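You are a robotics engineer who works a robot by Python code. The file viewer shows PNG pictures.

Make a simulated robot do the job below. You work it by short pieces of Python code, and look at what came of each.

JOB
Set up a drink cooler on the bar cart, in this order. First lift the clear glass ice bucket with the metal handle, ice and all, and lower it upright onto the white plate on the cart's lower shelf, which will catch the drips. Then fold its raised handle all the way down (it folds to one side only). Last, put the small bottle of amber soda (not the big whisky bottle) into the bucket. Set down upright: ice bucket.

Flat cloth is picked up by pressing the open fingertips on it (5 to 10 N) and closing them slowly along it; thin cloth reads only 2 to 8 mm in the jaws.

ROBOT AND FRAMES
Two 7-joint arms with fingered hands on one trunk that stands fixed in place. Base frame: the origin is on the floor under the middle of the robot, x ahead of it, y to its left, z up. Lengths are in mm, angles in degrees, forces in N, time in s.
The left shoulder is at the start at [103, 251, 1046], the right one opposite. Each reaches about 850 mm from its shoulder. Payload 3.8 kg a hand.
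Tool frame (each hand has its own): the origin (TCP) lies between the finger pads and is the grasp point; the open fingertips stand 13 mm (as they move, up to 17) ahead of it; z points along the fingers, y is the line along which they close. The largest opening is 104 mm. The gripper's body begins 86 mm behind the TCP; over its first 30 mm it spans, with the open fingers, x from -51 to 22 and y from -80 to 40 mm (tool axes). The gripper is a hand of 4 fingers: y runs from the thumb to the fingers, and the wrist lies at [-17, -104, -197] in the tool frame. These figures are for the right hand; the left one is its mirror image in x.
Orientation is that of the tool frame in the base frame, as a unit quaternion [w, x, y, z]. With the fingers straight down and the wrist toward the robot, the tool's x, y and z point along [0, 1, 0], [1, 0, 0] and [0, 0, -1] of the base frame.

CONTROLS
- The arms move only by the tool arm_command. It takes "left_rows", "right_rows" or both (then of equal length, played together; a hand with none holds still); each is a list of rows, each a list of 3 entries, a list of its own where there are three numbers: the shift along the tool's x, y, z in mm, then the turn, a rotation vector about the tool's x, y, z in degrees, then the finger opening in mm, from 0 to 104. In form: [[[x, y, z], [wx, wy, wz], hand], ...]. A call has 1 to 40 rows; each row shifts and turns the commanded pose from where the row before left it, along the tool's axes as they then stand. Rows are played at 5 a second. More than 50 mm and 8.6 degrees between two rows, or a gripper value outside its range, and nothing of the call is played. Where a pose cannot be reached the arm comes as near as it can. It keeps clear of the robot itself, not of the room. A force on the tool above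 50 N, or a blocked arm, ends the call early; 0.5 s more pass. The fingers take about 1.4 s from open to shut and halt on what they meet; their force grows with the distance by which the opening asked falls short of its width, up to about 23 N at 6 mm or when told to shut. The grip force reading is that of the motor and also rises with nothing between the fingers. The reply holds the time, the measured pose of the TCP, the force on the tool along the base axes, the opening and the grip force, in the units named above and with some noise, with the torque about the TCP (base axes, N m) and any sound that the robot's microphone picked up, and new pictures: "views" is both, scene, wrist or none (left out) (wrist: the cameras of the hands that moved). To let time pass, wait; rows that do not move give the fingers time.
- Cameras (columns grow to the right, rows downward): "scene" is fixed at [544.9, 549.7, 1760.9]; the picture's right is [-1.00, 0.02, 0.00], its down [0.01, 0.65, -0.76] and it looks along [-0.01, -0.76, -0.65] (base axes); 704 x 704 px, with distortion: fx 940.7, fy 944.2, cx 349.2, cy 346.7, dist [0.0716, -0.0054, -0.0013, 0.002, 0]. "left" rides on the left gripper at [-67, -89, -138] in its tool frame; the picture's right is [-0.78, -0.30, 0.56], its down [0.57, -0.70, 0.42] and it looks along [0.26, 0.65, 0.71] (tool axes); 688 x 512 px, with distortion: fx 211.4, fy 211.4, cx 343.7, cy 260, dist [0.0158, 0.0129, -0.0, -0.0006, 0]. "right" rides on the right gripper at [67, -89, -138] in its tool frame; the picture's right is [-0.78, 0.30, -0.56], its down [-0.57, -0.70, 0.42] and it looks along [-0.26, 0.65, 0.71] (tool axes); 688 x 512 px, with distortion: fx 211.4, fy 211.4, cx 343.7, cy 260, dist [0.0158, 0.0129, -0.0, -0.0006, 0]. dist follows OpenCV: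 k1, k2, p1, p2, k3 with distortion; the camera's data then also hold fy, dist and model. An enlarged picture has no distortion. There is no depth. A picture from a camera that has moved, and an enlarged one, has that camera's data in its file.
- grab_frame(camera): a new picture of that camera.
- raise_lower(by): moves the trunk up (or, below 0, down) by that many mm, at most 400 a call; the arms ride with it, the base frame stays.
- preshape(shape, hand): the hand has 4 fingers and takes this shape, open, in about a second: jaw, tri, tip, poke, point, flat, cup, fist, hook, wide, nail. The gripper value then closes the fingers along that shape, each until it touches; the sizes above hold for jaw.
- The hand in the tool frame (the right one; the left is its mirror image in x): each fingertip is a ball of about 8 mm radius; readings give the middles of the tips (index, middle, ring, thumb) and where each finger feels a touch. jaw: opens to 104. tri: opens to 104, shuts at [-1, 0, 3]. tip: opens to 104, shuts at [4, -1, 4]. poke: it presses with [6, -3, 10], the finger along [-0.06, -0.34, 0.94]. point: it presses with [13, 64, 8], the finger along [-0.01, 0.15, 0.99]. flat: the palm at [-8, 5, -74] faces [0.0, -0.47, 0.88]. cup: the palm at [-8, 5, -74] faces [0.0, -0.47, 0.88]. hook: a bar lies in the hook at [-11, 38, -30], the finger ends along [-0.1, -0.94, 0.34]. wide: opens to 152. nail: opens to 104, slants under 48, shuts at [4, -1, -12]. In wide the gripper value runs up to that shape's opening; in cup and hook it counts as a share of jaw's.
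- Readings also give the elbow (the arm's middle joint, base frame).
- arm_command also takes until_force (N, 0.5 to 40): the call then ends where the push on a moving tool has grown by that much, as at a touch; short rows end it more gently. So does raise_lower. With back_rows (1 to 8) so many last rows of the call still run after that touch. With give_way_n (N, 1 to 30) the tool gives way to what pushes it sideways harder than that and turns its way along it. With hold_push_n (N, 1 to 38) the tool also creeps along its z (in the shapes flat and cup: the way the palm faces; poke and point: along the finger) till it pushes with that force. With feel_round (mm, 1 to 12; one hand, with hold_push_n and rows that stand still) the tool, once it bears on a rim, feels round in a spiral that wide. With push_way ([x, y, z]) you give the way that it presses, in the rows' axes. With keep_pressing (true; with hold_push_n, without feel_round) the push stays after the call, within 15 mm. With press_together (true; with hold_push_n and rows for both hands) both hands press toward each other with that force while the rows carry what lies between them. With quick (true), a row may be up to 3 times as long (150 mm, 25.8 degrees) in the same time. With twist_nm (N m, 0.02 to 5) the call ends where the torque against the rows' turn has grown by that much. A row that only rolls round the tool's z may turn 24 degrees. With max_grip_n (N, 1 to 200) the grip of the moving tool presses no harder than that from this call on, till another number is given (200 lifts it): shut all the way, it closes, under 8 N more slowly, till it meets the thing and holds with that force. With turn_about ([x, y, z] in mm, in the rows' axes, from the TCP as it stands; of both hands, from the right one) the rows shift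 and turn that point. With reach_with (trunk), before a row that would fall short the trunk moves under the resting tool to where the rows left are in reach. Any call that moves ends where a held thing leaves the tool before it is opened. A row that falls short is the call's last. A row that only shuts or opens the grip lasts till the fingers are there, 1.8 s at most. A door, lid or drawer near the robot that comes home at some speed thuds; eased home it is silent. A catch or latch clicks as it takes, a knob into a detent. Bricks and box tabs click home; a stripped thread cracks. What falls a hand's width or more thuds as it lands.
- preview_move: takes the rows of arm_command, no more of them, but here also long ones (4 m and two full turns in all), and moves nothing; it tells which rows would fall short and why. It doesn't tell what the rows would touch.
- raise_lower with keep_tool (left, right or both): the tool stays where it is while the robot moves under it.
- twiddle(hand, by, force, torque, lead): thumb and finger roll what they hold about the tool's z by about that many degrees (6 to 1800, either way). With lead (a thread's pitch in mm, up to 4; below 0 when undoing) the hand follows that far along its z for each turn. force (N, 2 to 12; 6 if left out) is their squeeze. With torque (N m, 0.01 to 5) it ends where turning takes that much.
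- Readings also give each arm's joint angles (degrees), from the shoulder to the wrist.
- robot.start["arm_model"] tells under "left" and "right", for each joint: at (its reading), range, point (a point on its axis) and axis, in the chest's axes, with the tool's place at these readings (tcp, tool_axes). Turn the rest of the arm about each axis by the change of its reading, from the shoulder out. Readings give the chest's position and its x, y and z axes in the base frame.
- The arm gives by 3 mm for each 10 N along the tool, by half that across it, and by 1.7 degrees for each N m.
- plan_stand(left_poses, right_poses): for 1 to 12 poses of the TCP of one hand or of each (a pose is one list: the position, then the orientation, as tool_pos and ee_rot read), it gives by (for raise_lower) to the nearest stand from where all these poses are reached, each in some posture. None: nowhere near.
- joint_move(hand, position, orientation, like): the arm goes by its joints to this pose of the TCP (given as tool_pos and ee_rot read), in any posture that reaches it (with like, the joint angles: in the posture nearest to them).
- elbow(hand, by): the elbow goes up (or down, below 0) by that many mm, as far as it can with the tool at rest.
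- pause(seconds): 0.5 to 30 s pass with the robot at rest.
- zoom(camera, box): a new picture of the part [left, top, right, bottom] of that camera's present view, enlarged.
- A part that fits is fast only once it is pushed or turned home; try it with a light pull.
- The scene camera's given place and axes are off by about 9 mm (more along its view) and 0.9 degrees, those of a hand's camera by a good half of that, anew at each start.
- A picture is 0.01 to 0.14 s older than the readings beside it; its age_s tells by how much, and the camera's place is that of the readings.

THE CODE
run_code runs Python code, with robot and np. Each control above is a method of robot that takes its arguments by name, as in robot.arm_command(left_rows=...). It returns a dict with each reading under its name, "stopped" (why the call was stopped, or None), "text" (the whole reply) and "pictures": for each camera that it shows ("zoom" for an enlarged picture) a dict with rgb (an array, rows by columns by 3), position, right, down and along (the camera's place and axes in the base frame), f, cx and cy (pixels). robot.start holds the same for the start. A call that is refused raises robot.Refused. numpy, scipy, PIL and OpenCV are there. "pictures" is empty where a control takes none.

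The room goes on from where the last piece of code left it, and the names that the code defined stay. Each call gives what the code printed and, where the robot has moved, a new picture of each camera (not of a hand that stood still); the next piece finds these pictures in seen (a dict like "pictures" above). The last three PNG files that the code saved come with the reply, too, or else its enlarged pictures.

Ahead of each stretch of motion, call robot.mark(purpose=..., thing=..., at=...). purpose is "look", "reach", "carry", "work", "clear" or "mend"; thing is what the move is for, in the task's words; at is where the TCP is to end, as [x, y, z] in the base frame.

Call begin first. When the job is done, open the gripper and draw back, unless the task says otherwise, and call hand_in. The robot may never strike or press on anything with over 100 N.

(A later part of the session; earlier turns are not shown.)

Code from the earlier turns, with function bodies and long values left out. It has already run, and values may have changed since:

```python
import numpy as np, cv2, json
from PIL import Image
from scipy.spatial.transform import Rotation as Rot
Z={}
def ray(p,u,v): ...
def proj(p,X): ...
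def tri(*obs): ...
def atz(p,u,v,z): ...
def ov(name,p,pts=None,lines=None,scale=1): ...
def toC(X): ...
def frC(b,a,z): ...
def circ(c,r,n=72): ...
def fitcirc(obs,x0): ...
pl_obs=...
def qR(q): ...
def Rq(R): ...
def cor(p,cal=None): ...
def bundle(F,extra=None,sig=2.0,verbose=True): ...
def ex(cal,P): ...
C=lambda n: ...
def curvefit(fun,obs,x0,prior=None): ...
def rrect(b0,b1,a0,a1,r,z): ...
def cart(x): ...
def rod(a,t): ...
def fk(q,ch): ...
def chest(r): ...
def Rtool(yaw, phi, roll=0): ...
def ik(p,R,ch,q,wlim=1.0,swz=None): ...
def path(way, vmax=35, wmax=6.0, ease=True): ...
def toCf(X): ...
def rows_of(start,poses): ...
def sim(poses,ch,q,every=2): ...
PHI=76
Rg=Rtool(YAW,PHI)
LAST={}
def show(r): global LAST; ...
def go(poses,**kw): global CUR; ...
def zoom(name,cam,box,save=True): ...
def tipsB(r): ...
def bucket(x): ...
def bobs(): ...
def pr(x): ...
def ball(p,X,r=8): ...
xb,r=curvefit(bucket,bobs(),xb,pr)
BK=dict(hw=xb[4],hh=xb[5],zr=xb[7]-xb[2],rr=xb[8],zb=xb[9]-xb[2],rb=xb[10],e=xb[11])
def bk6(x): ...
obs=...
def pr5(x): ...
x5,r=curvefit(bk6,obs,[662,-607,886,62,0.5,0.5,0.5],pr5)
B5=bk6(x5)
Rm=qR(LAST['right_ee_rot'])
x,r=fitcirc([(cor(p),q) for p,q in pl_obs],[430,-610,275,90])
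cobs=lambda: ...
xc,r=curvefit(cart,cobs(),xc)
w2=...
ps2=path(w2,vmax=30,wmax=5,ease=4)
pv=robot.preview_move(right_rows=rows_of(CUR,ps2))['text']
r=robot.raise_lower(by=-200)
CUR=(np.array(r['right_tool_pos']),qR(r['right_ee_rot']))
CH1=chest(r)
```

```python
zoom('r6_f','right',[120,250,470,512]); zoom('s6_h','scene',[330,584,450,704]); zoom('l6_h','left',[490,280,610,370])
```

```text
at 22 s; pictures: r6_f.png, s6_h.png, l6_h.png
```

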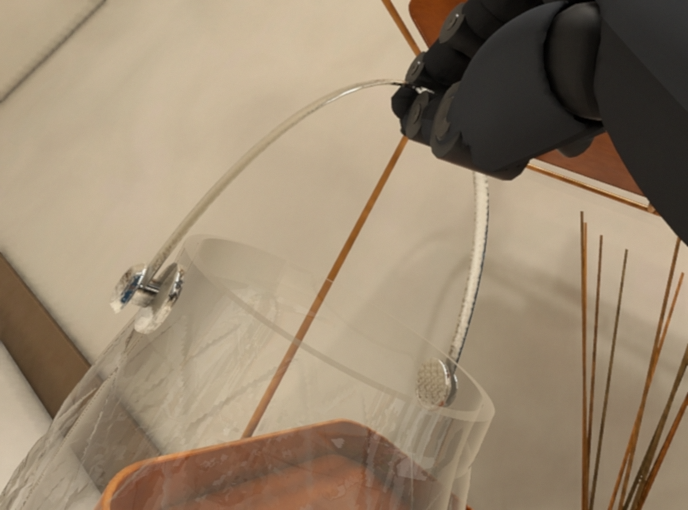

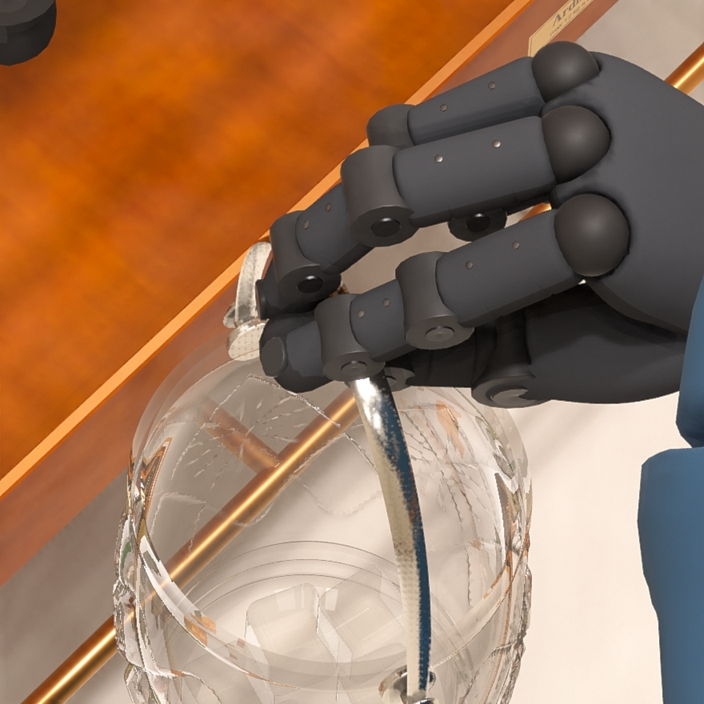

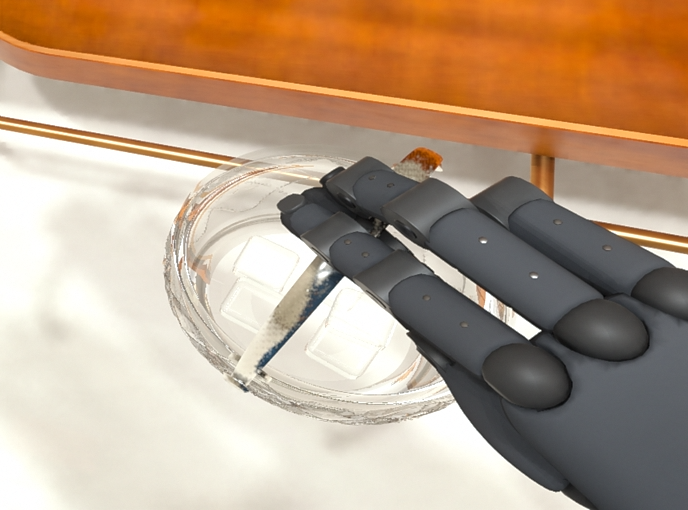

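```python
obs=[('h',C('r6_f'),np.array([(155,265),(220,187),(290,122),(370,84),(481,200),(474,280),(457,345)])),
('h',C('s6_h'),np.array([(418,670),(412,560),(390,450)])),('h',C('l6_h'),np.array([(255,355),(290,312)])),
('rim',C('r6_f'),np.array([(192,235),(300,266),(470,372),(493,410)])),
('rim',C('s6_h'),np.array([(132,490),(160,400),(220,350),(480,405),(525,480)]))]
def pr6(x):
    b=bk6(x)['pv']; return list(proj(C('r6_f'),b[0])[0]-[128,290])+list((proj(C('l6_h'),b[0])[0]-[240,385])/2)
x6,r=curvefit(bk6,obs,[465,-228,440,115,0.5,0.5,0.5],pr6); print(x6.round(1),r)
B6=bk6(x6); Rm=qR(LAST['right_ee_rot']); print('apex in tool',Rm.T@(B6['apex']-LAST['right_tool_pos']),'base rel',B6['bc']-LAST['right_tool_pos'])
ov('o1',C('r6_f'),lines=[B6['h'],B6['rim']],pts=B6['pv']); ov('o2',C('s6_h'),lines=[B6['h'],B6['rim'],B6['base']],pts=B6['pv'])
qn=np.array(LAST['right_joint angles'])
YP=-42
w3=[(CUR[0],CUR[1],0),(frC(-45,-30,522),Rtool(-5,PHI),0),(frC(50,-190,518),Rtool(-25,PHI),0),(frC(200,-274,505),Rtool(YP,PHI),0)]
ps3=path(w3,vmax=28,wmax=5,ease=4); q=sim(ps3,CH1,qn); print(len(ps3))
print(robot.preview_move(right_rows=rows_of(CUR,ps3+[(frC(200,-274,465),Rtool(YP,PHI),0)]))['text'])
```

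```text
[ 465.2 -231.2  439.4  109.1   -1.9    0.4    0.9] [ -3.6  -3.9  -1.    1.9   2.4   2.7   2.4  -0.7  -0.9  -0.7   2.5   2.9  -1.   -1.2 -10.   -6.9   3.4   9.3  16.1  19.5   4.9  -7.7  -3.8  -2.7   0. ]
apex in tool [ -2.27281557  -5.24760591 -10.79971158] base rel [  -5.7985179    -2.74666769 -206.06110241]
0 tcpC [-93.  88. 528.] q [-17.   3.   1. 117.  -3.  42.   7.] err 0.0 elb [ -13. -267.  597.] wrC [-219.  -88.  474.]
2 tcpC [-84.  63. 526.] q [-19.   3.   4. 117.  -1.  44.   7.] err 0.0 elb [ -21. -270.  604.] wrC [-216. -109.  473.]
4 tcpC [-66.  16. 524.] q [-22.   4.   9. 116.   2.  47.   8.] err 0.0 elb [ -33. -275.  616.] wrC [-209. -146.  470.]
6 tcpC [-43. -34. 522.] q [-24.   4.  15. 114.   6.  50.  10.] err 0.0 elb [ -40. -281.  624.] wrC [-199. -184.  468.]
8 tcpC [-19. -85. 521.] q [-25.   4.  21. 111.  11.  51.  10.] err 0.0 elb [ -44. -282.  628.] wrC [-189. -218.  467.]
10 tcpC [   8. -135.  520.] q [-24.   4.  27. 108.  15.  51.  11.] err 0.0 elb [ -42. -286.  627.] wrC [-175. -250.  466.]
12 tcpC [  39. -178.  518.] q [-22.   5.  32. 105.  18.  50.  11.] err 0.0 elb [ -34. -293.  619.] wrC [-155. -274.  465.]
14 tcpC [  76. -212.  516.] q [-18.   6.  36. 101.  21.  47.  10.] err 0.0 elb [ -17. -303.  605.] wrC [-126. -289.  463.]
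16 tcpC [ 121. -241.  512.] q [-12.   9.  39.  95.  24.  44.   9.] err 0.0 elb [  10. -321.  588.] wrC [ -88. -299.  459.]
18 tcpC [ 169. -264.  508.] q [-5. 13. 42. 88. 25. 42.  7.] err 0.0 elb [  45. -340.  572.] wrC [ -44. -303.  454.]
20 tcpC [ 196. -273.  505.] q [-1. 15. 43. 83. 25. 40.  6.] err 0.0 elb [  67. -352.  564.] wrC [ -18. -302.  452.]
21 tcpC [ 200. -274.  505.] q [-0. 15. 43. 83. 26. 40.  5.] err 0.0 elb [  70. -354.  564.] wrC [ -15. -302.  451.]
22
every row is in reach
right fingertips at the last pose, as now bent (base frame): [[427.0, -691.0, 460.0], [416.0, -703.0, 464.0], [355.0, -673.0, 476.0], [422.0, -696.0, 459.0]]
at 22 s; pictures: scene, o1.png, o2.png
```

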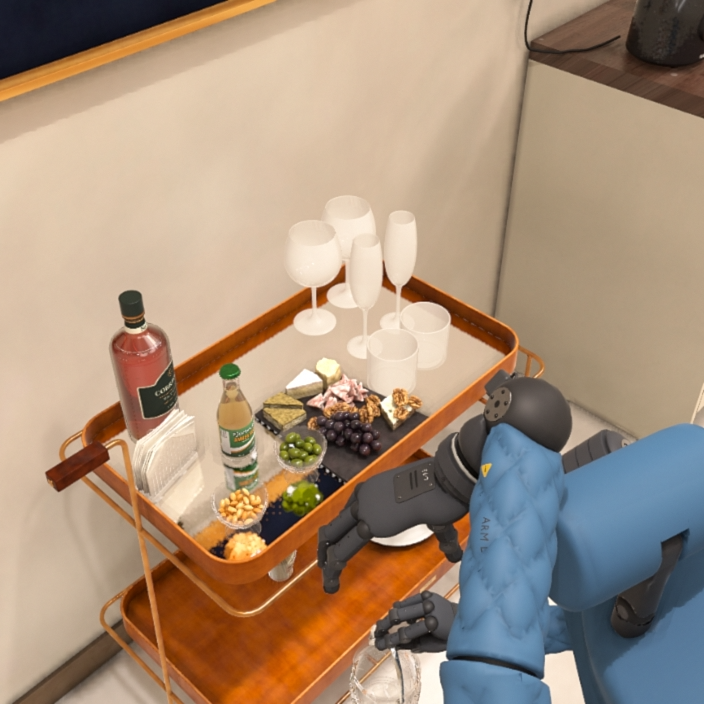

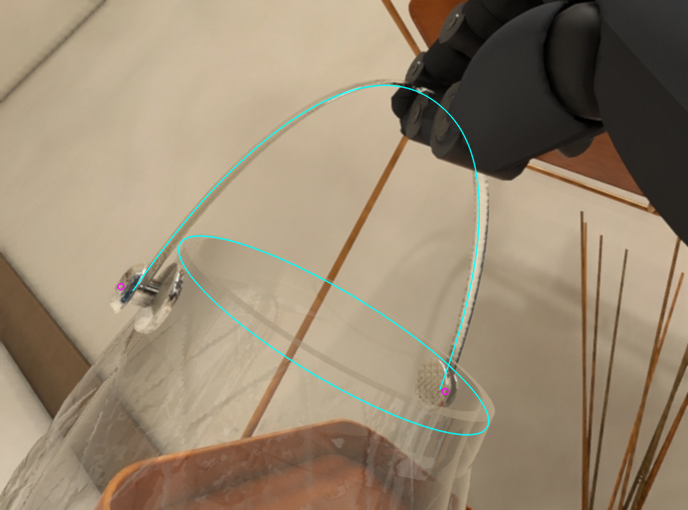

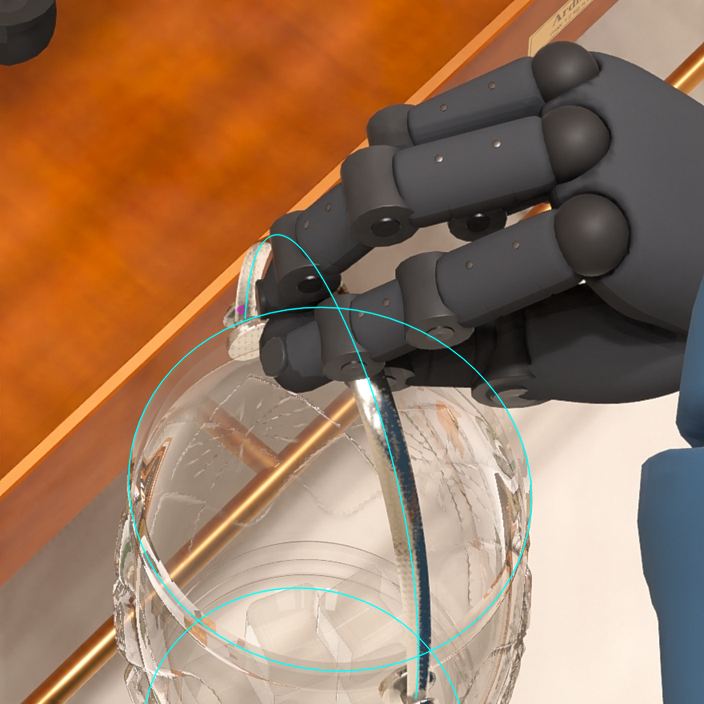

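```python
YP=-48; Rp=Rtool(YP,PHI); hd=np.array([np.cos(np.radians(YP)),np.sin(np.radians(YP)),0]); lf=np.array([-hd[1],hd[0],0])
PC=np.array([417.5,-689.3,0])
TP=PC+8*hd+2*lf+np.array([0.6,-1.5,0])
w3=[(CUR[0],CUR[1],0),(frC(-45,-30,524),Rtool(-6,PHI),0),(frC(50,-190,520),Rtool(-28,PHI),0),(frC(150,-262,513),Rtool(-44,PHI),0),(TP+[0,0,494],Rp,0)]
ps3=path(w3,vmax=28,wmax=5,ease=4); print(len(ps3))
pv=robot.preview_move(right_rows=rows_of(CUR,ps3))['text']; print(pv)
if pv.startswith('every row'):
    robot.mark(purpose='carry',thing='ice bucket',at=(TP+[0,0,472]).tolist())
    r=go(ps3)
    zoom('s7','scene',[320,430,500,610])
```

```text
22
every row is in reach
right fingertips at the last pose, as now bent (base frame): [[428.0, -692.0, 489.0], [415.0, -704.0, 492.0], [357.0, -668.0, 504.0], [422.0, -697.0, 487.0]]
stopped: None
time_s 26.5
right_tool_pos [423.2, -694.3, 494.7]
right_contact_force [0.6, 0.5, -8.3]
right_moment [-0.07, -0.09, 0.0]
right_opening 0.0
right_gripper_force 22.6
right_fingertips [[6.0, -4.0, 1.2], [-10.6, -1.2, 0.7], [-29.2, -4.4, -65.3], [-1.4, -6.1, 2.2]]
right_joint angles [-2.1, 17.1, 36.2, 84.2, 44.4, 44.5, -12.2]
right_elbow [61.5, -363.7, 568.0]
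chest position [182.8, -1.3, 847.4]
C [ 199.1 -275.1  494.7]
>> right_touch: [[4.6, -3.6, -13.2], -, -, -]
err [-1.7  1.1  0.7] [-0.3 -0.3 -0.1]
at 26 s; pictures: scene, right, s7.png
```

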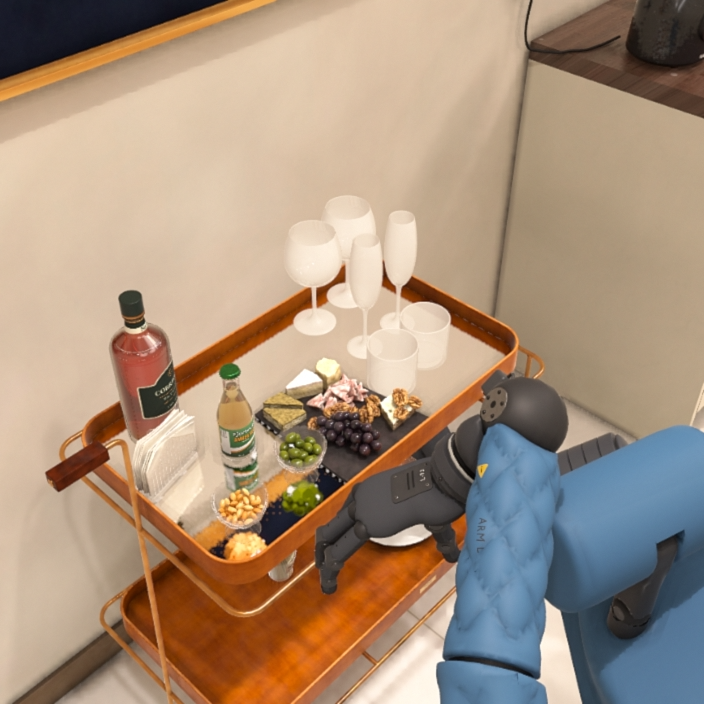

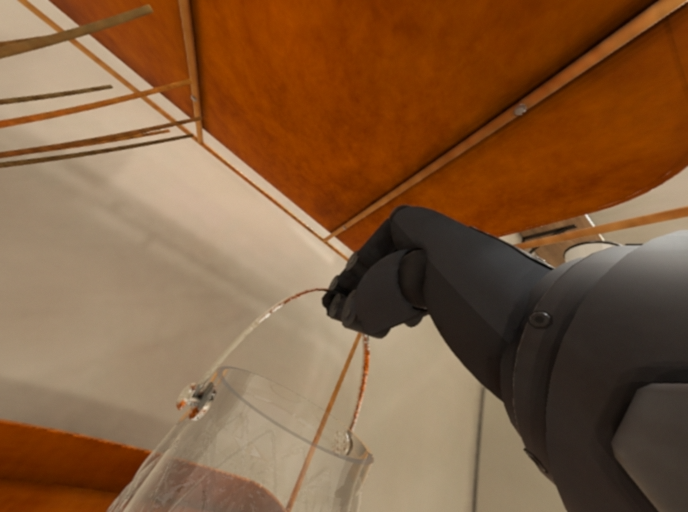

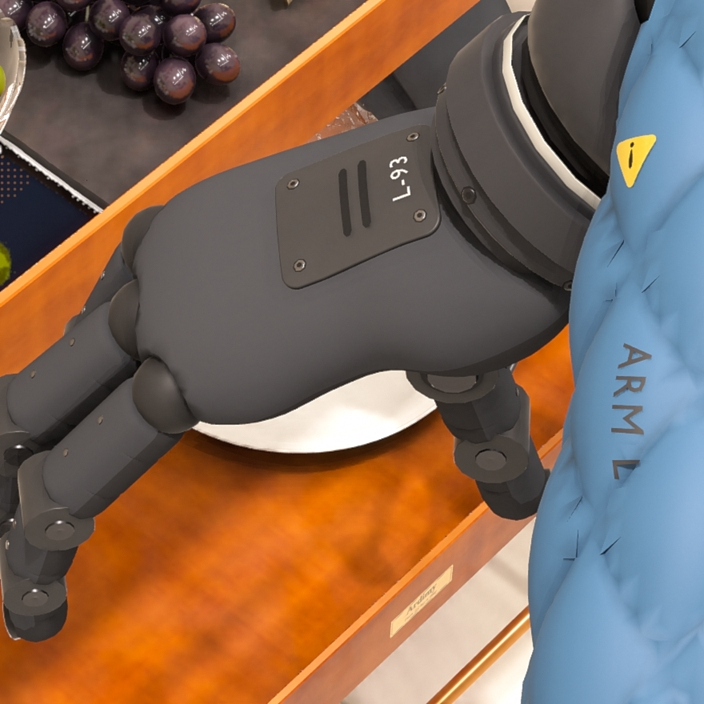

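```python
p0=CUR[0].copy()
robot.mark(purpose='carry',thing='ice bucket',at=(TP+[0,0,470]).tolist())
r=go([(p0-[0,0,h],Rp,0) for h in [4,8,12,15,18,20,22,24,26,28,30,32,34,36,38,40,42]],until_force=4.0); print(r['text'])
```

```text
stopped: stopped in row 8 (right hand): the force on the tool changed by as much as was asked; the commanded pose now lies on the row's line, as far along as the tool got
time_s 28.5
right_tool_pos [421.4, -696.4, 474.8]
right_contact_force [-0.7, 0.5, -4.5]
right_moment [-0.01, -0.06, -0.03]
right_opening 0.0
right_gripper_force 23.2
right_fingertips [[6.3, -4.3, 1.3], [-10.6, -1.2, 0.7], [-29.2, -4.4, -65.3], [-1.4, -6.1, 2.2]]
right_joint angles [-0.8, 17.8, 34.6, 79.6, 43.2, 47.5, -10.4]
right_elbow [71.7, -363.9, 566.2]
chest position [182.6, -1.0, 847.4]
C [ 199.3 -277.9  474.8]
>> right_touch: [[5.2, -3.2, -13.0], -, -, -]
err [-3.5 -1.  22.8] [-0.3 -0.2 -0.1]
time_s: 28.5
left_tool_pos: [486.0, -20.0, 1001.5]
left_ee_rot: [-0.002, 0.707, 0.707, 0.0]
left_contact_force: [-0.4, -0.5, -0.8]
left_moment: [0.02, 0.0, 0.01]
left_opening: 103.7
left_gripper_force: 0.1
left_shape: jaw
left_fingertips: [[-11.7, 58.8, 3.2], [11.5, 60.4, 3.7], [35.4, 60.6, 0.4], [-0.3, -60.8, 0.5]]
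left_joint angles: [161.5, 6.8, -64.7, 91.3, 97.3, -115.8, 87.5]
left_elbow: [423.3, 259.5, 1071.1]
right_tool_pos: [421.4, -696.4, 474.8]
right_ee_rot: [0.577, 0.734, 0.281, 0.221]
right_contact_force: [-0.7, 0.5, -4.5]
right_moment: [-0.01, -0.06, -0.03]
right_opening: 0.0
right_gripper_force: 23.2
right_shape: tri
right_fingertips: [[6.3, -4.3, 1.3], [-10.6, -1.2, 0.7], [-29.2, -4.4, -65.3], [-1.4, -6.1, 2.2]]
right_touch: [[5.2, -3.2, -13.0], -, -, -]
right_joint angles: [-0.8, 17.8, 34.6, 79.6, 43.2, 47.5, -10.4]
right_elbow: [71.7, -363.9, 566.2]
right joints allow a turn about the tool's z of: [140.0, -270.0]
trunk travel left (down, up): [0.0, 757.0]
chest position: [182.6, -1.0, 847.4]
chest axes: [[0.8781, 0.0009, -0.4785], [0.0, 1.0, 0.0018], [0.4785, -0.0016, 0.8781]]
stopped in row 8 (right hand): the force on the tool changed by as much as was asked; the commanded pose now lies on the row's line, as far along as the tool got
at 28 s; pictures: scene, right
```

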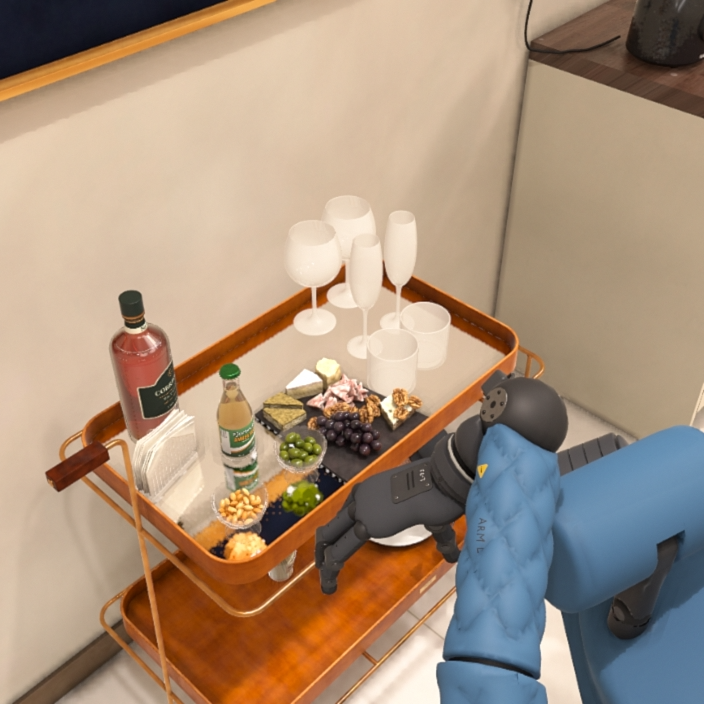

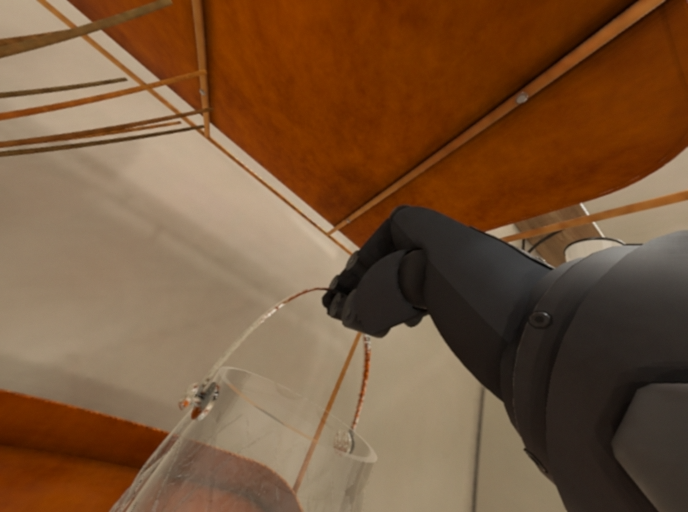

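```python
def mf(r): print([l for l in r['text'].split('\n') if l.startswith('right') and ('mean' in l or 'touch' in l)])
p1=CUR[0]-[0,0,2.0]; Rc=CUR[1]
r=go([(p1,Rc,0)]*4); mf(r); SD_R=dict(r)
zoom('r8_f','right',[100,262,420,512])
```

```text
stopped: None
time_s 29.3
right_tool_pos [420.6, -695.5, 475.9]
right_contact_force [-0.9, -0.6, -1.5]
right_moment [0.02, -0.06, 0.0]
right_opening 0.0
right_gripper_force 22.5
right_fingertips [[6.3, -4.3, 1.3], [-10.6, -1.2, 0.7], [-29.2, -4.4, -65.3], [-0.3, -5.4, 1.9]]
right_joint angles [-0.6, 17.9, 34.5, 79.3, 43.1, 47.6, -10.3]
right_elbow [73.7, -367.3, 562.4]
chest position [182.4, -0.8, 847.5]
C [ 198.1 -277.8  475.9]
>> right_touch: [[4.5, -3.4, -12.7], -, -, -]
err [-0.8  0.9  3.1] [0. 0. 0.]
['right_mean force: [-0.43, -0.95, -1.84]', 'right_touch: [[4.5, -3.4, -12.7], -, -, -]']
at 29 s; pictures: scene, r8_f.png
```

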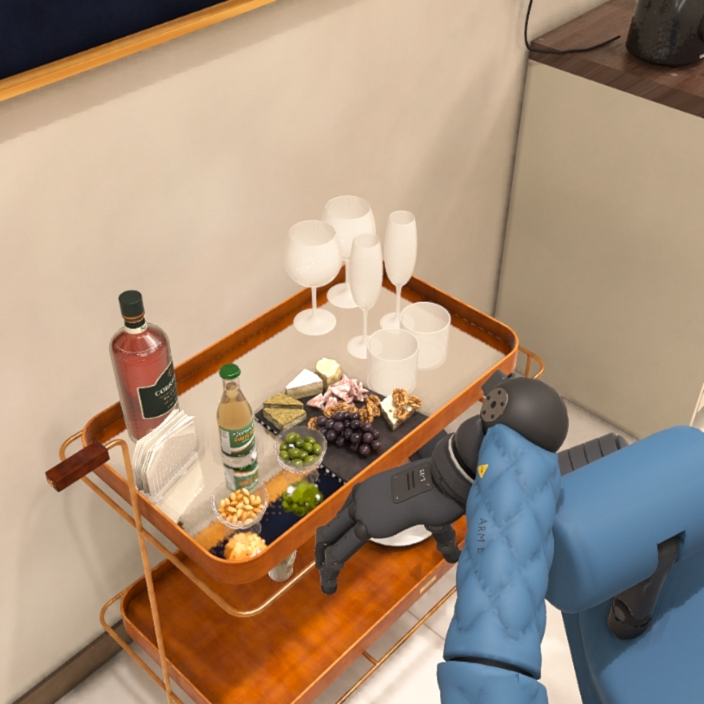

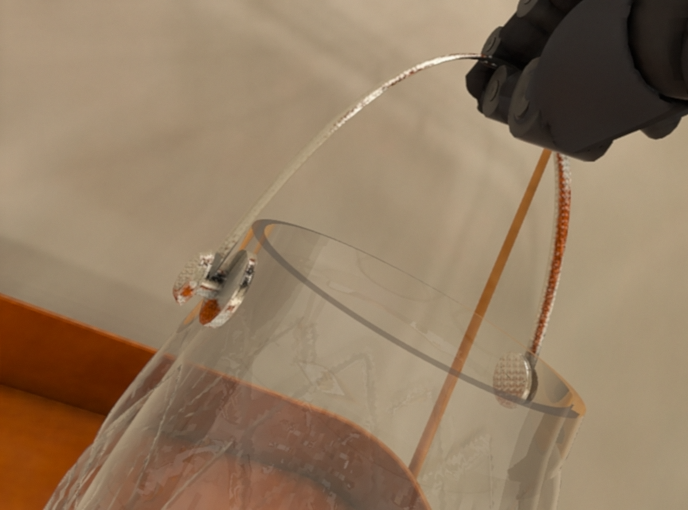

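```python
def pins(x):
    b=bk6(x)['pv']; c=b.mean(0); u=(b[0]-b[1])/np.linalg.norm(b[0]-b[1]); return c,u
# inner disc radius from the first scene view
o,d=ray(C('s_bk2'),439,204); c0=np.array([xb[0],xb[1],xb[2]]); u0=np.array([np.cos(np.radians(xb[3])),np.sin(np.radians(xb[3])),0])
s=np.linalg.lstsq(np.stack([u0,-d],1),o-c0,rcond=None)[0]; print('inner disc at',s[0])
obs=[('h',C('r8_f'),np.array([(228,247),(290,172),(360,105),(420,67),(465,56),(563,190),(555,270),(538,340)])),
('rim',C('r8_f'),np.array([(265,220),(350,241),(450,294),(560,377),(586,408),(252,228),(300,278),(400,345),(565,418)]))]
def pr8(x):
    c,u=pins(x); return list((proj(C('r8_f'),c-48.5*u)[0]-[513,379])/1.5)+list((proj(C('r8_f'),c+60*u)[0]-[194,280])/3)+[x[4]/.5,x[5]/.5,(x[2]+BK['hh']-473)/1.]
x8,r=curvefit(bk6,obs,[415,-689,387,60,0.1,0.1,0.5],pr8); print(x8.round(1),r)
B8=bk6(x8); Rm=qR(LAST['right_ee_rot']); print('apex in tool',Rm.T@(B8['apex']-LAST['right_tool_pos']),'base',B8['bc'])
ov('o1',C('r8_f'),lines=[B8['h'],B8['rim']],pts=B8['pv'],scale=1.4)
zoom('r8_p','right',[165,365,235,425]); zoom('r8_q','right',[315,410,385,470])
```

```text
inner disc at -52.152941590178884
[ 408.9 -688.2  390.4   57.8   -0.2    0.3    1.2] [ 0.7 -1.5 -1.5  0.1  0.7 -0.6 -0.5 -0.3  0.9 -3.1 -2.2  1.8  0.8 -2.4  1.1  1.4  0.5 -3.5 -2.7  2.8 -2.7 -0.4  0.5  3.8]
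apex in tool [ -3.08163461  -1.98657541 -11.77450255] base [ 409.0084332  -688.91398957  273.09090949]
at 29 s; pictures: o1.png, r8_p.png, r8_q.png
```

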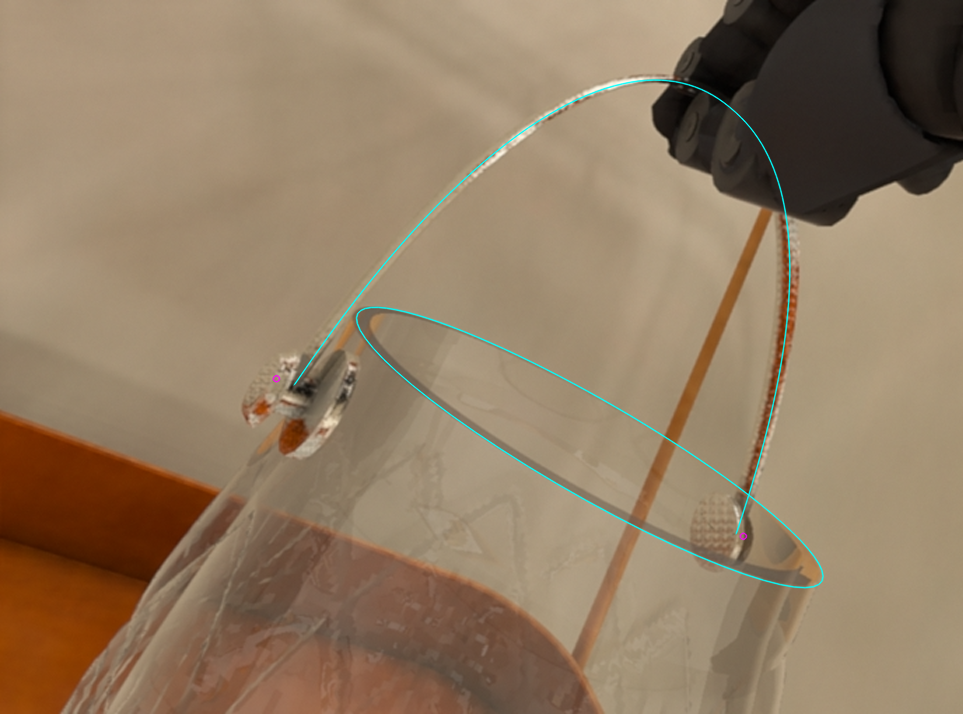

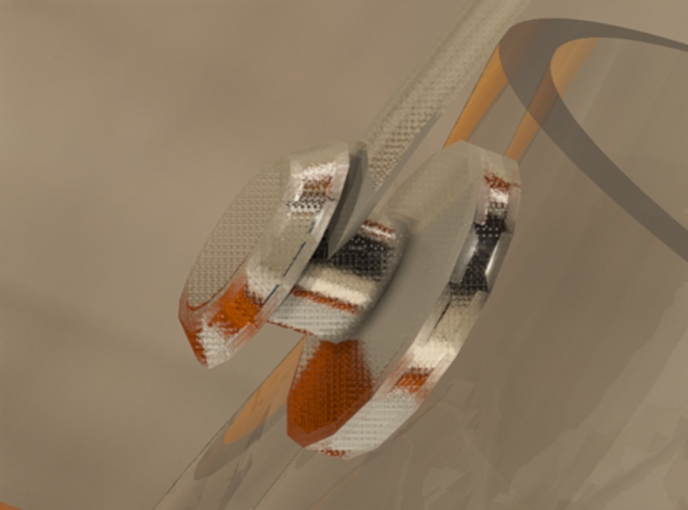

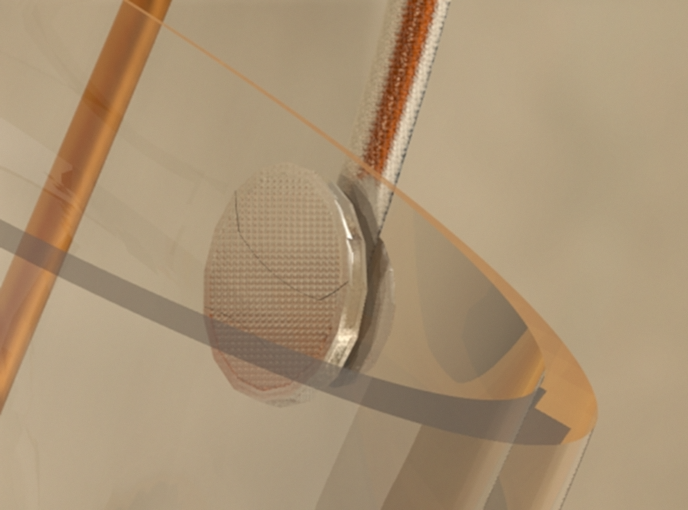

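```python
def warp_to(a,b):
    A,Bz=Z[a],Z[b]; s=Bz['f']/A['f']
    M=np.array([[s,0,Bz['cx']-s*A['cx']],[0,s,Bz['cy']-s*A['cy']]]); return cv2.warpAffine(A['rgb'],M,(704,704),flags=cv2.INTER_CUBIC)
a=Z['s_bk2']['rgb']; b=warp_to('s4_h','s_bk2')
ga=cv2.cvtColor(a,cv2.COLOR_RGB2GRAY).astype(float); gb=cv2.cvtColor(b,cv2.COLOR_RGB2GRAY).astype(float)
hp=lambda g:np.clip(128+5*(cv2.GaussianBlur(g,(0,0),1.0)-cv2.GaussianBlur(g,(0,0),6)),0,255)
im=np.stack([hp(ga),hp(gb),hp(gb)],-1).astype(np.uint8)
Image.fromarray(cv2.resize(im[20:690,130:560],None,fx=1.7,fy=1.7,interpolation=cv2.INTER_CUBIC)).save('o1.png')
print(Z['s_bk2']['f']/1400)
```

```text
3.3924285714285713
at 29 s; pictures: o1.png
```

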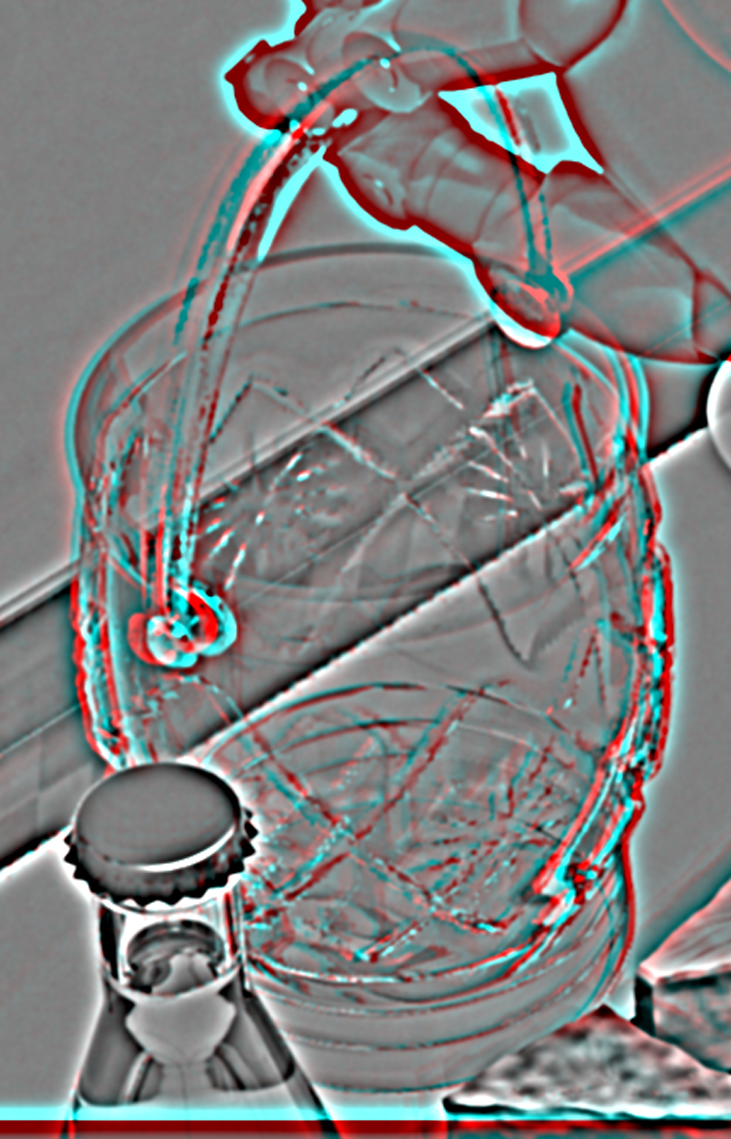

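```python
HY=59.; uB=np.array([np.cos(np.radians(HY)),np.sin(np.radians(HY)),0]); nB=np.array([uB[1],-uB[0],0])
PIV=np.array([409.5,-688.2,389.5])
p0=CUR[0].copy(); Rc=CUR[1]
robot.mark(purpose='work',thing='handle of the ice bucket',at=(p0-9*nB).tolist())
poses=[(p0-d*nB-[0,0,d*d/172+min(d,3)*0.25],Rc,0) for d in (1.5,3,4.5,6,7.5,9,9,9,9)]
r=go(poses,max_grip_n=6,until_force=3.0); mf(r)
zoom('r9_f','right',[100,262,420,512],save=False)
ov('o1',C('r9_f'),lines=[B8['h'],B8['rim']],pts=B8['pv'],scale=1.4)
```

```text
stopped: stopped in row 3 (right hand): the force on the tool changed by as much as was asked; the commanded pose now lies on the row's line, as far along as the tool got
time_s 30.4
right_tool_pos [421.1, -695.7, 475.9]
right_contact_force [-1.7, -1.1, 1.1]
right_moment [0.01, 0.03, 0.0]
right_opening 0.0
right_gripper_force 7.9
right_fingertips [[5.7, -3.5, 2.3], [-10.5, 1.2, 2.8], [-29.2, -4.4, -65.3], [-1.1, -6.5, 2.8]]
right_joint angles [-0.9, 17.7, 34.6, 79.5, 43.1, 47.6, -10.3]
right_elbow [71.1, -368.8, 565.7]
chest position [182.3, -1.0, 846.8]
C [ 198.6 -277.6  475.9]
>> right_touch: [[4.8, -4.2, -14.4], -, -, [3.1, -6.7, -16.7]]
err [ 7.4 -3.9  4.3] [0.1 0.2 0. ]
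['right_touch: [[4.8, -4.2, -14.4], -, -, [3.1, -6.7, -16.7]]']
at 30 s; pictures: scene, o1.png
```

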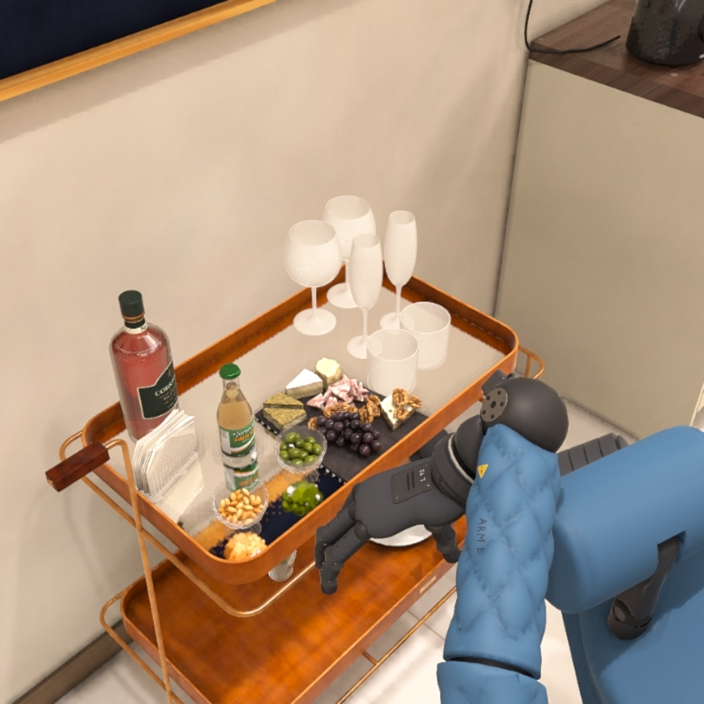

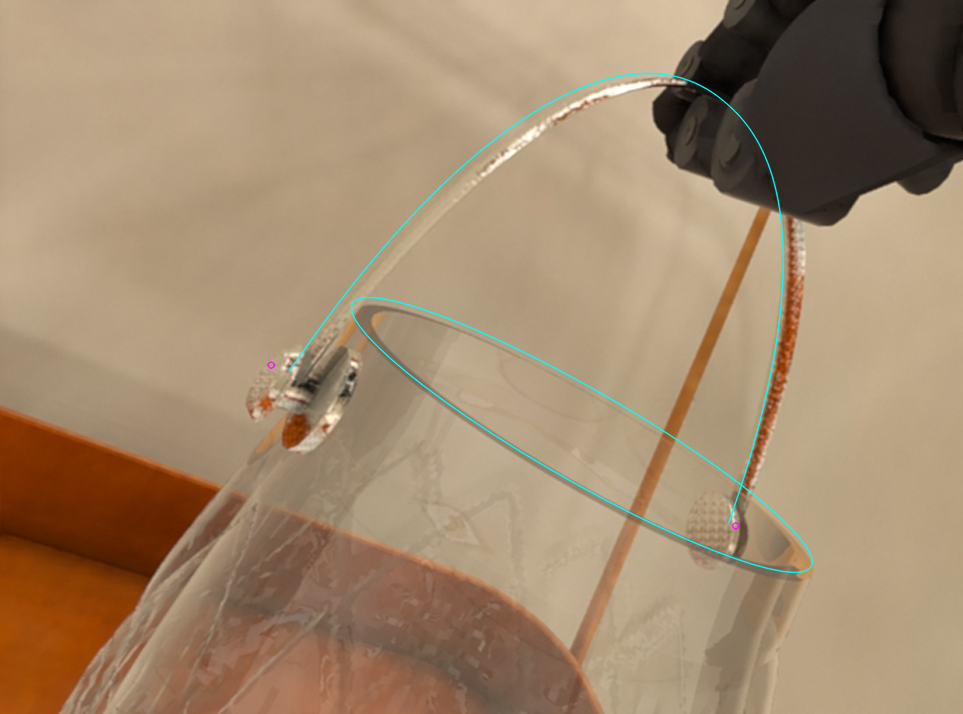

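```python
Image.fromarray(Z['r9_f']['rgb']).save('o2.png')
a=Z['r8_f']['rgb']; b=Z['r9_f']['rgb']
ga=cv2.cvtColor(a,cv2.COLOR_RGB2GRAY).astype(float); gb=cv2.cvtColor(b,cv2.COLOR_RGB2GRAY).astype(float)
im=np.stack([hp(ga),hp(gb),hp(gb)],-1).astype(np.uint8)
Image.fromarray(cv2.resize(im,None,fx=1.6,fy=1.6,interpolation=cv2.INTER_CUBIC)).save('o1.png')
print(Z['r8_f']['position'],Z['r9_f']['position'])
for rr in (SD_R,LAST):
    print(fk(np.array(rr['right_joint angles']),chest(rr))[0],rr['right_tool_pos'])
```

```text
[ 367.9 -534.5  422.7] [ 366.  -534.5  422. ]
[ 420.83926568 -694.37513865  478.88725633] [420.6, -695.5, 475.9]
[ 418.50447437 -694.03594402  477.68309046] [421.1, -695.7, 475.9]
at 30 s; pictures: o2.png, o1.png
```

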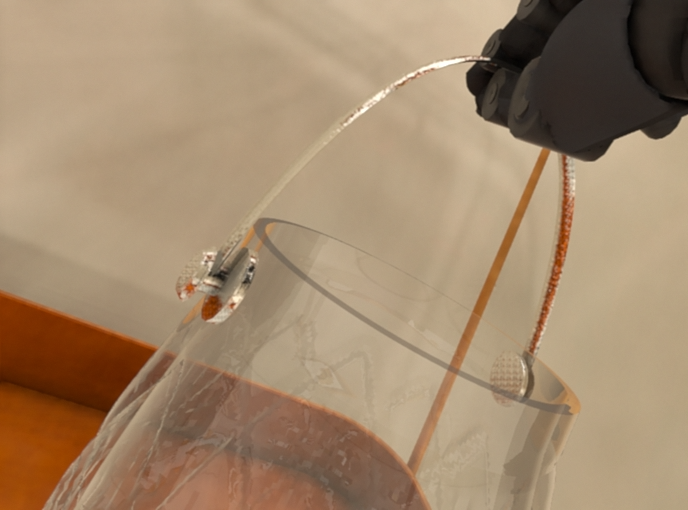

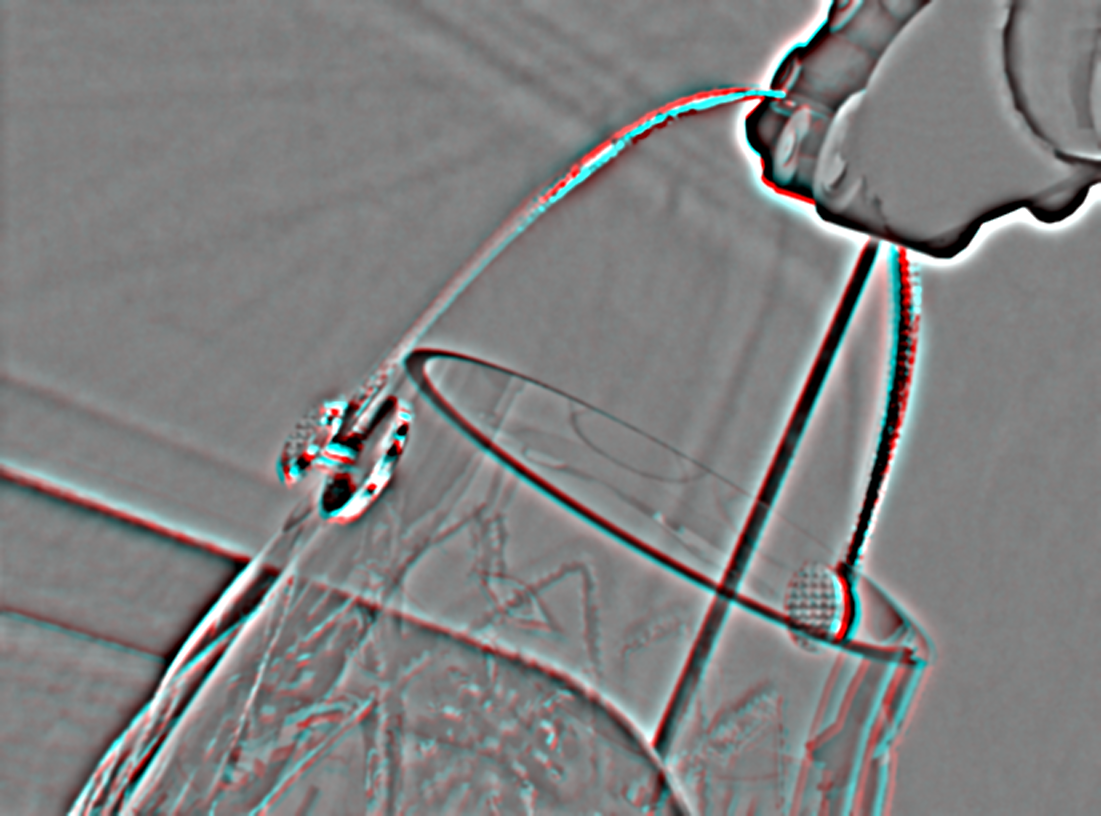

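```python
p0=CUR[0].copy(); Rc=CUR[1]
robot.mark(purpose='work',thing='handle of the ice bucket',at=(p0-12*nB).tolist())
poses=[(p0-d*nB-[0,0,((d+3)**2-9)/172],Rc,0) for d in (2,4.5,7,9.5,12,12,12,12)]
r=go(poses,max_grip_n=4,until_force=5.0); mf(r)
zoom('r10_f','right',[100,262,420,512])
ov('o1',C('r10_f'),lines=[B8['h'],B8['rim']],pts=B8['pv'],scale=1.4)
```

```text
stopped: None
time_s 32.2
right_tool_pos [410.7, -687.5, 472.7]
right_contact_force [-0.6, -0.6, -2.0]
right_moment [-0.02, -0.01, 0.0]
right_opening 0.0
right_gripper_force 3.7
right_fingertips [[7.1, -0.1, 2.5], [-11.1, 0.2, 3.3], [-29.7, -6.2, -61.9], [-1.2, -6.9, 3.1]]
right_joint angles [-2.4, 16.6, 34.6, 80.6, 42.8, 48.4, -10.0]
right_elbow [61.1, -361.2, 566.2]
chest position [182.5, -1.2, 846.8]
C [ 185.4 -279.2  472.7]
>> right_touch: [-, -, -, [3.0, -5.6, -15.2]]
err [-0.1  2.  -1.9] [-0.   0.1  0.1]
['right_mean force: [-0.13, -0.59, -1.43]', 'right_touch: [-, -, -, [3.0, -5.6, -15.2]]']
at 32 s; pictures: scene, right, r10_f.png, o1.png
```

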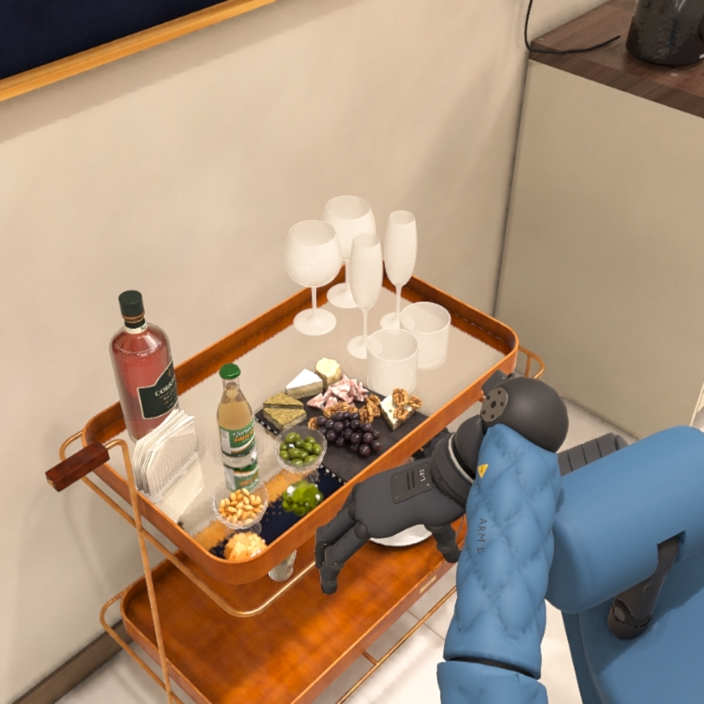

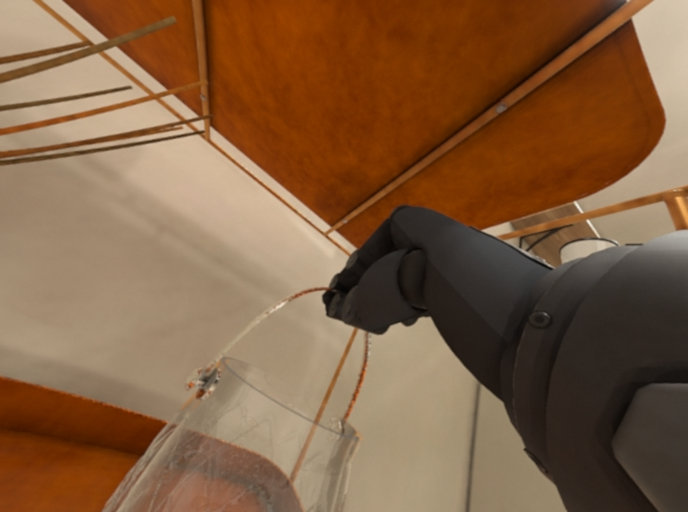

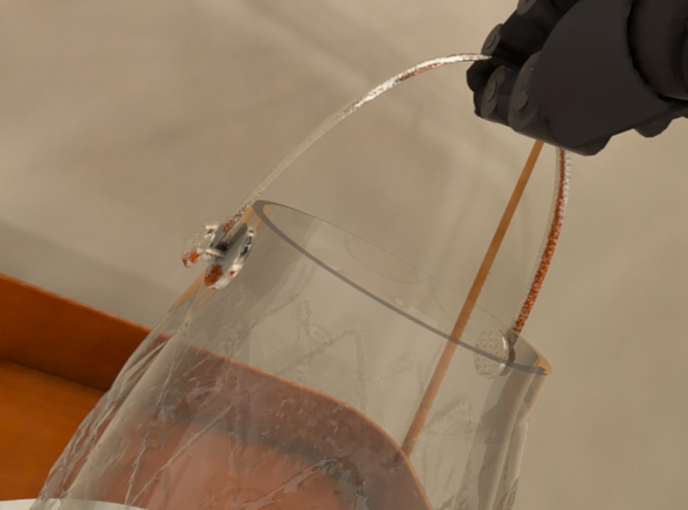

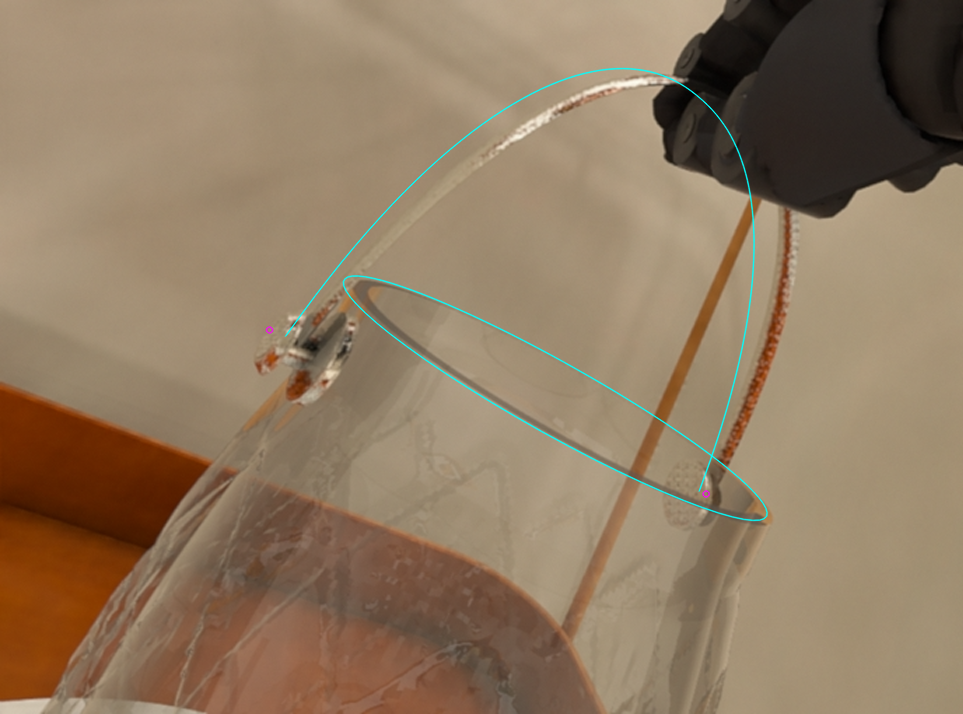

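```python
obs=[('h',C('r10_f'),np.array([(240,211),(300,152),(360,103),(420,68),(470,57),(563,170),(552,250),(522,320)])),
('rim',C('r10_f'),np.array([(262,201),(350,229),(450,281),(530,344),(551,370),(252,207),(300,255),(400,315),(535,374)]))]
def pr10(x):
    c,u=pins(x); return list((proj(C('r10_f'),c-52*u)[0]-[492,353])/1.5)+list((proj(C('r10_f'),c+61*u)[0]-[199,246])/3)+[x[4]/1.,x[5]/1.]
x10,r=curvefit(bk6,obs,[409,-689,389,60,0.1,0.1,-10],pr10); print(x10.round(1),r)
B10=bk6(x10); Rm=qR(LAST['right_ee_rot']); Bt=Rm.T@(B10['apex']-LAST['right_tool_pos']); print('apex in tool',Bt,'base',B10['bc'])
ov('o1',C('r10_f'),lines=[B10['h'],B10['rim']],pts=B10['pv'],scale=1.4)
```

```text
[ 407.7 -691.3  390.1   57.1   -0.6    0.5  -10.8] [ 0.6 -2.4 -1.9  1.   1.4 -2.2  2.2  0.7 -0.1 -1.5 -3.2  1.9  0.8 -1.6 -0.6  1.9  0.4  1.2 -2.8  1.4 -1.7 -0.6  0.5]
apex in tool [ -8.54426641  -1.76682309 -15.82339805] base [ 408.13175818 -692.86018857  272.83505088]
at 32 s; pictures: o1.png
```

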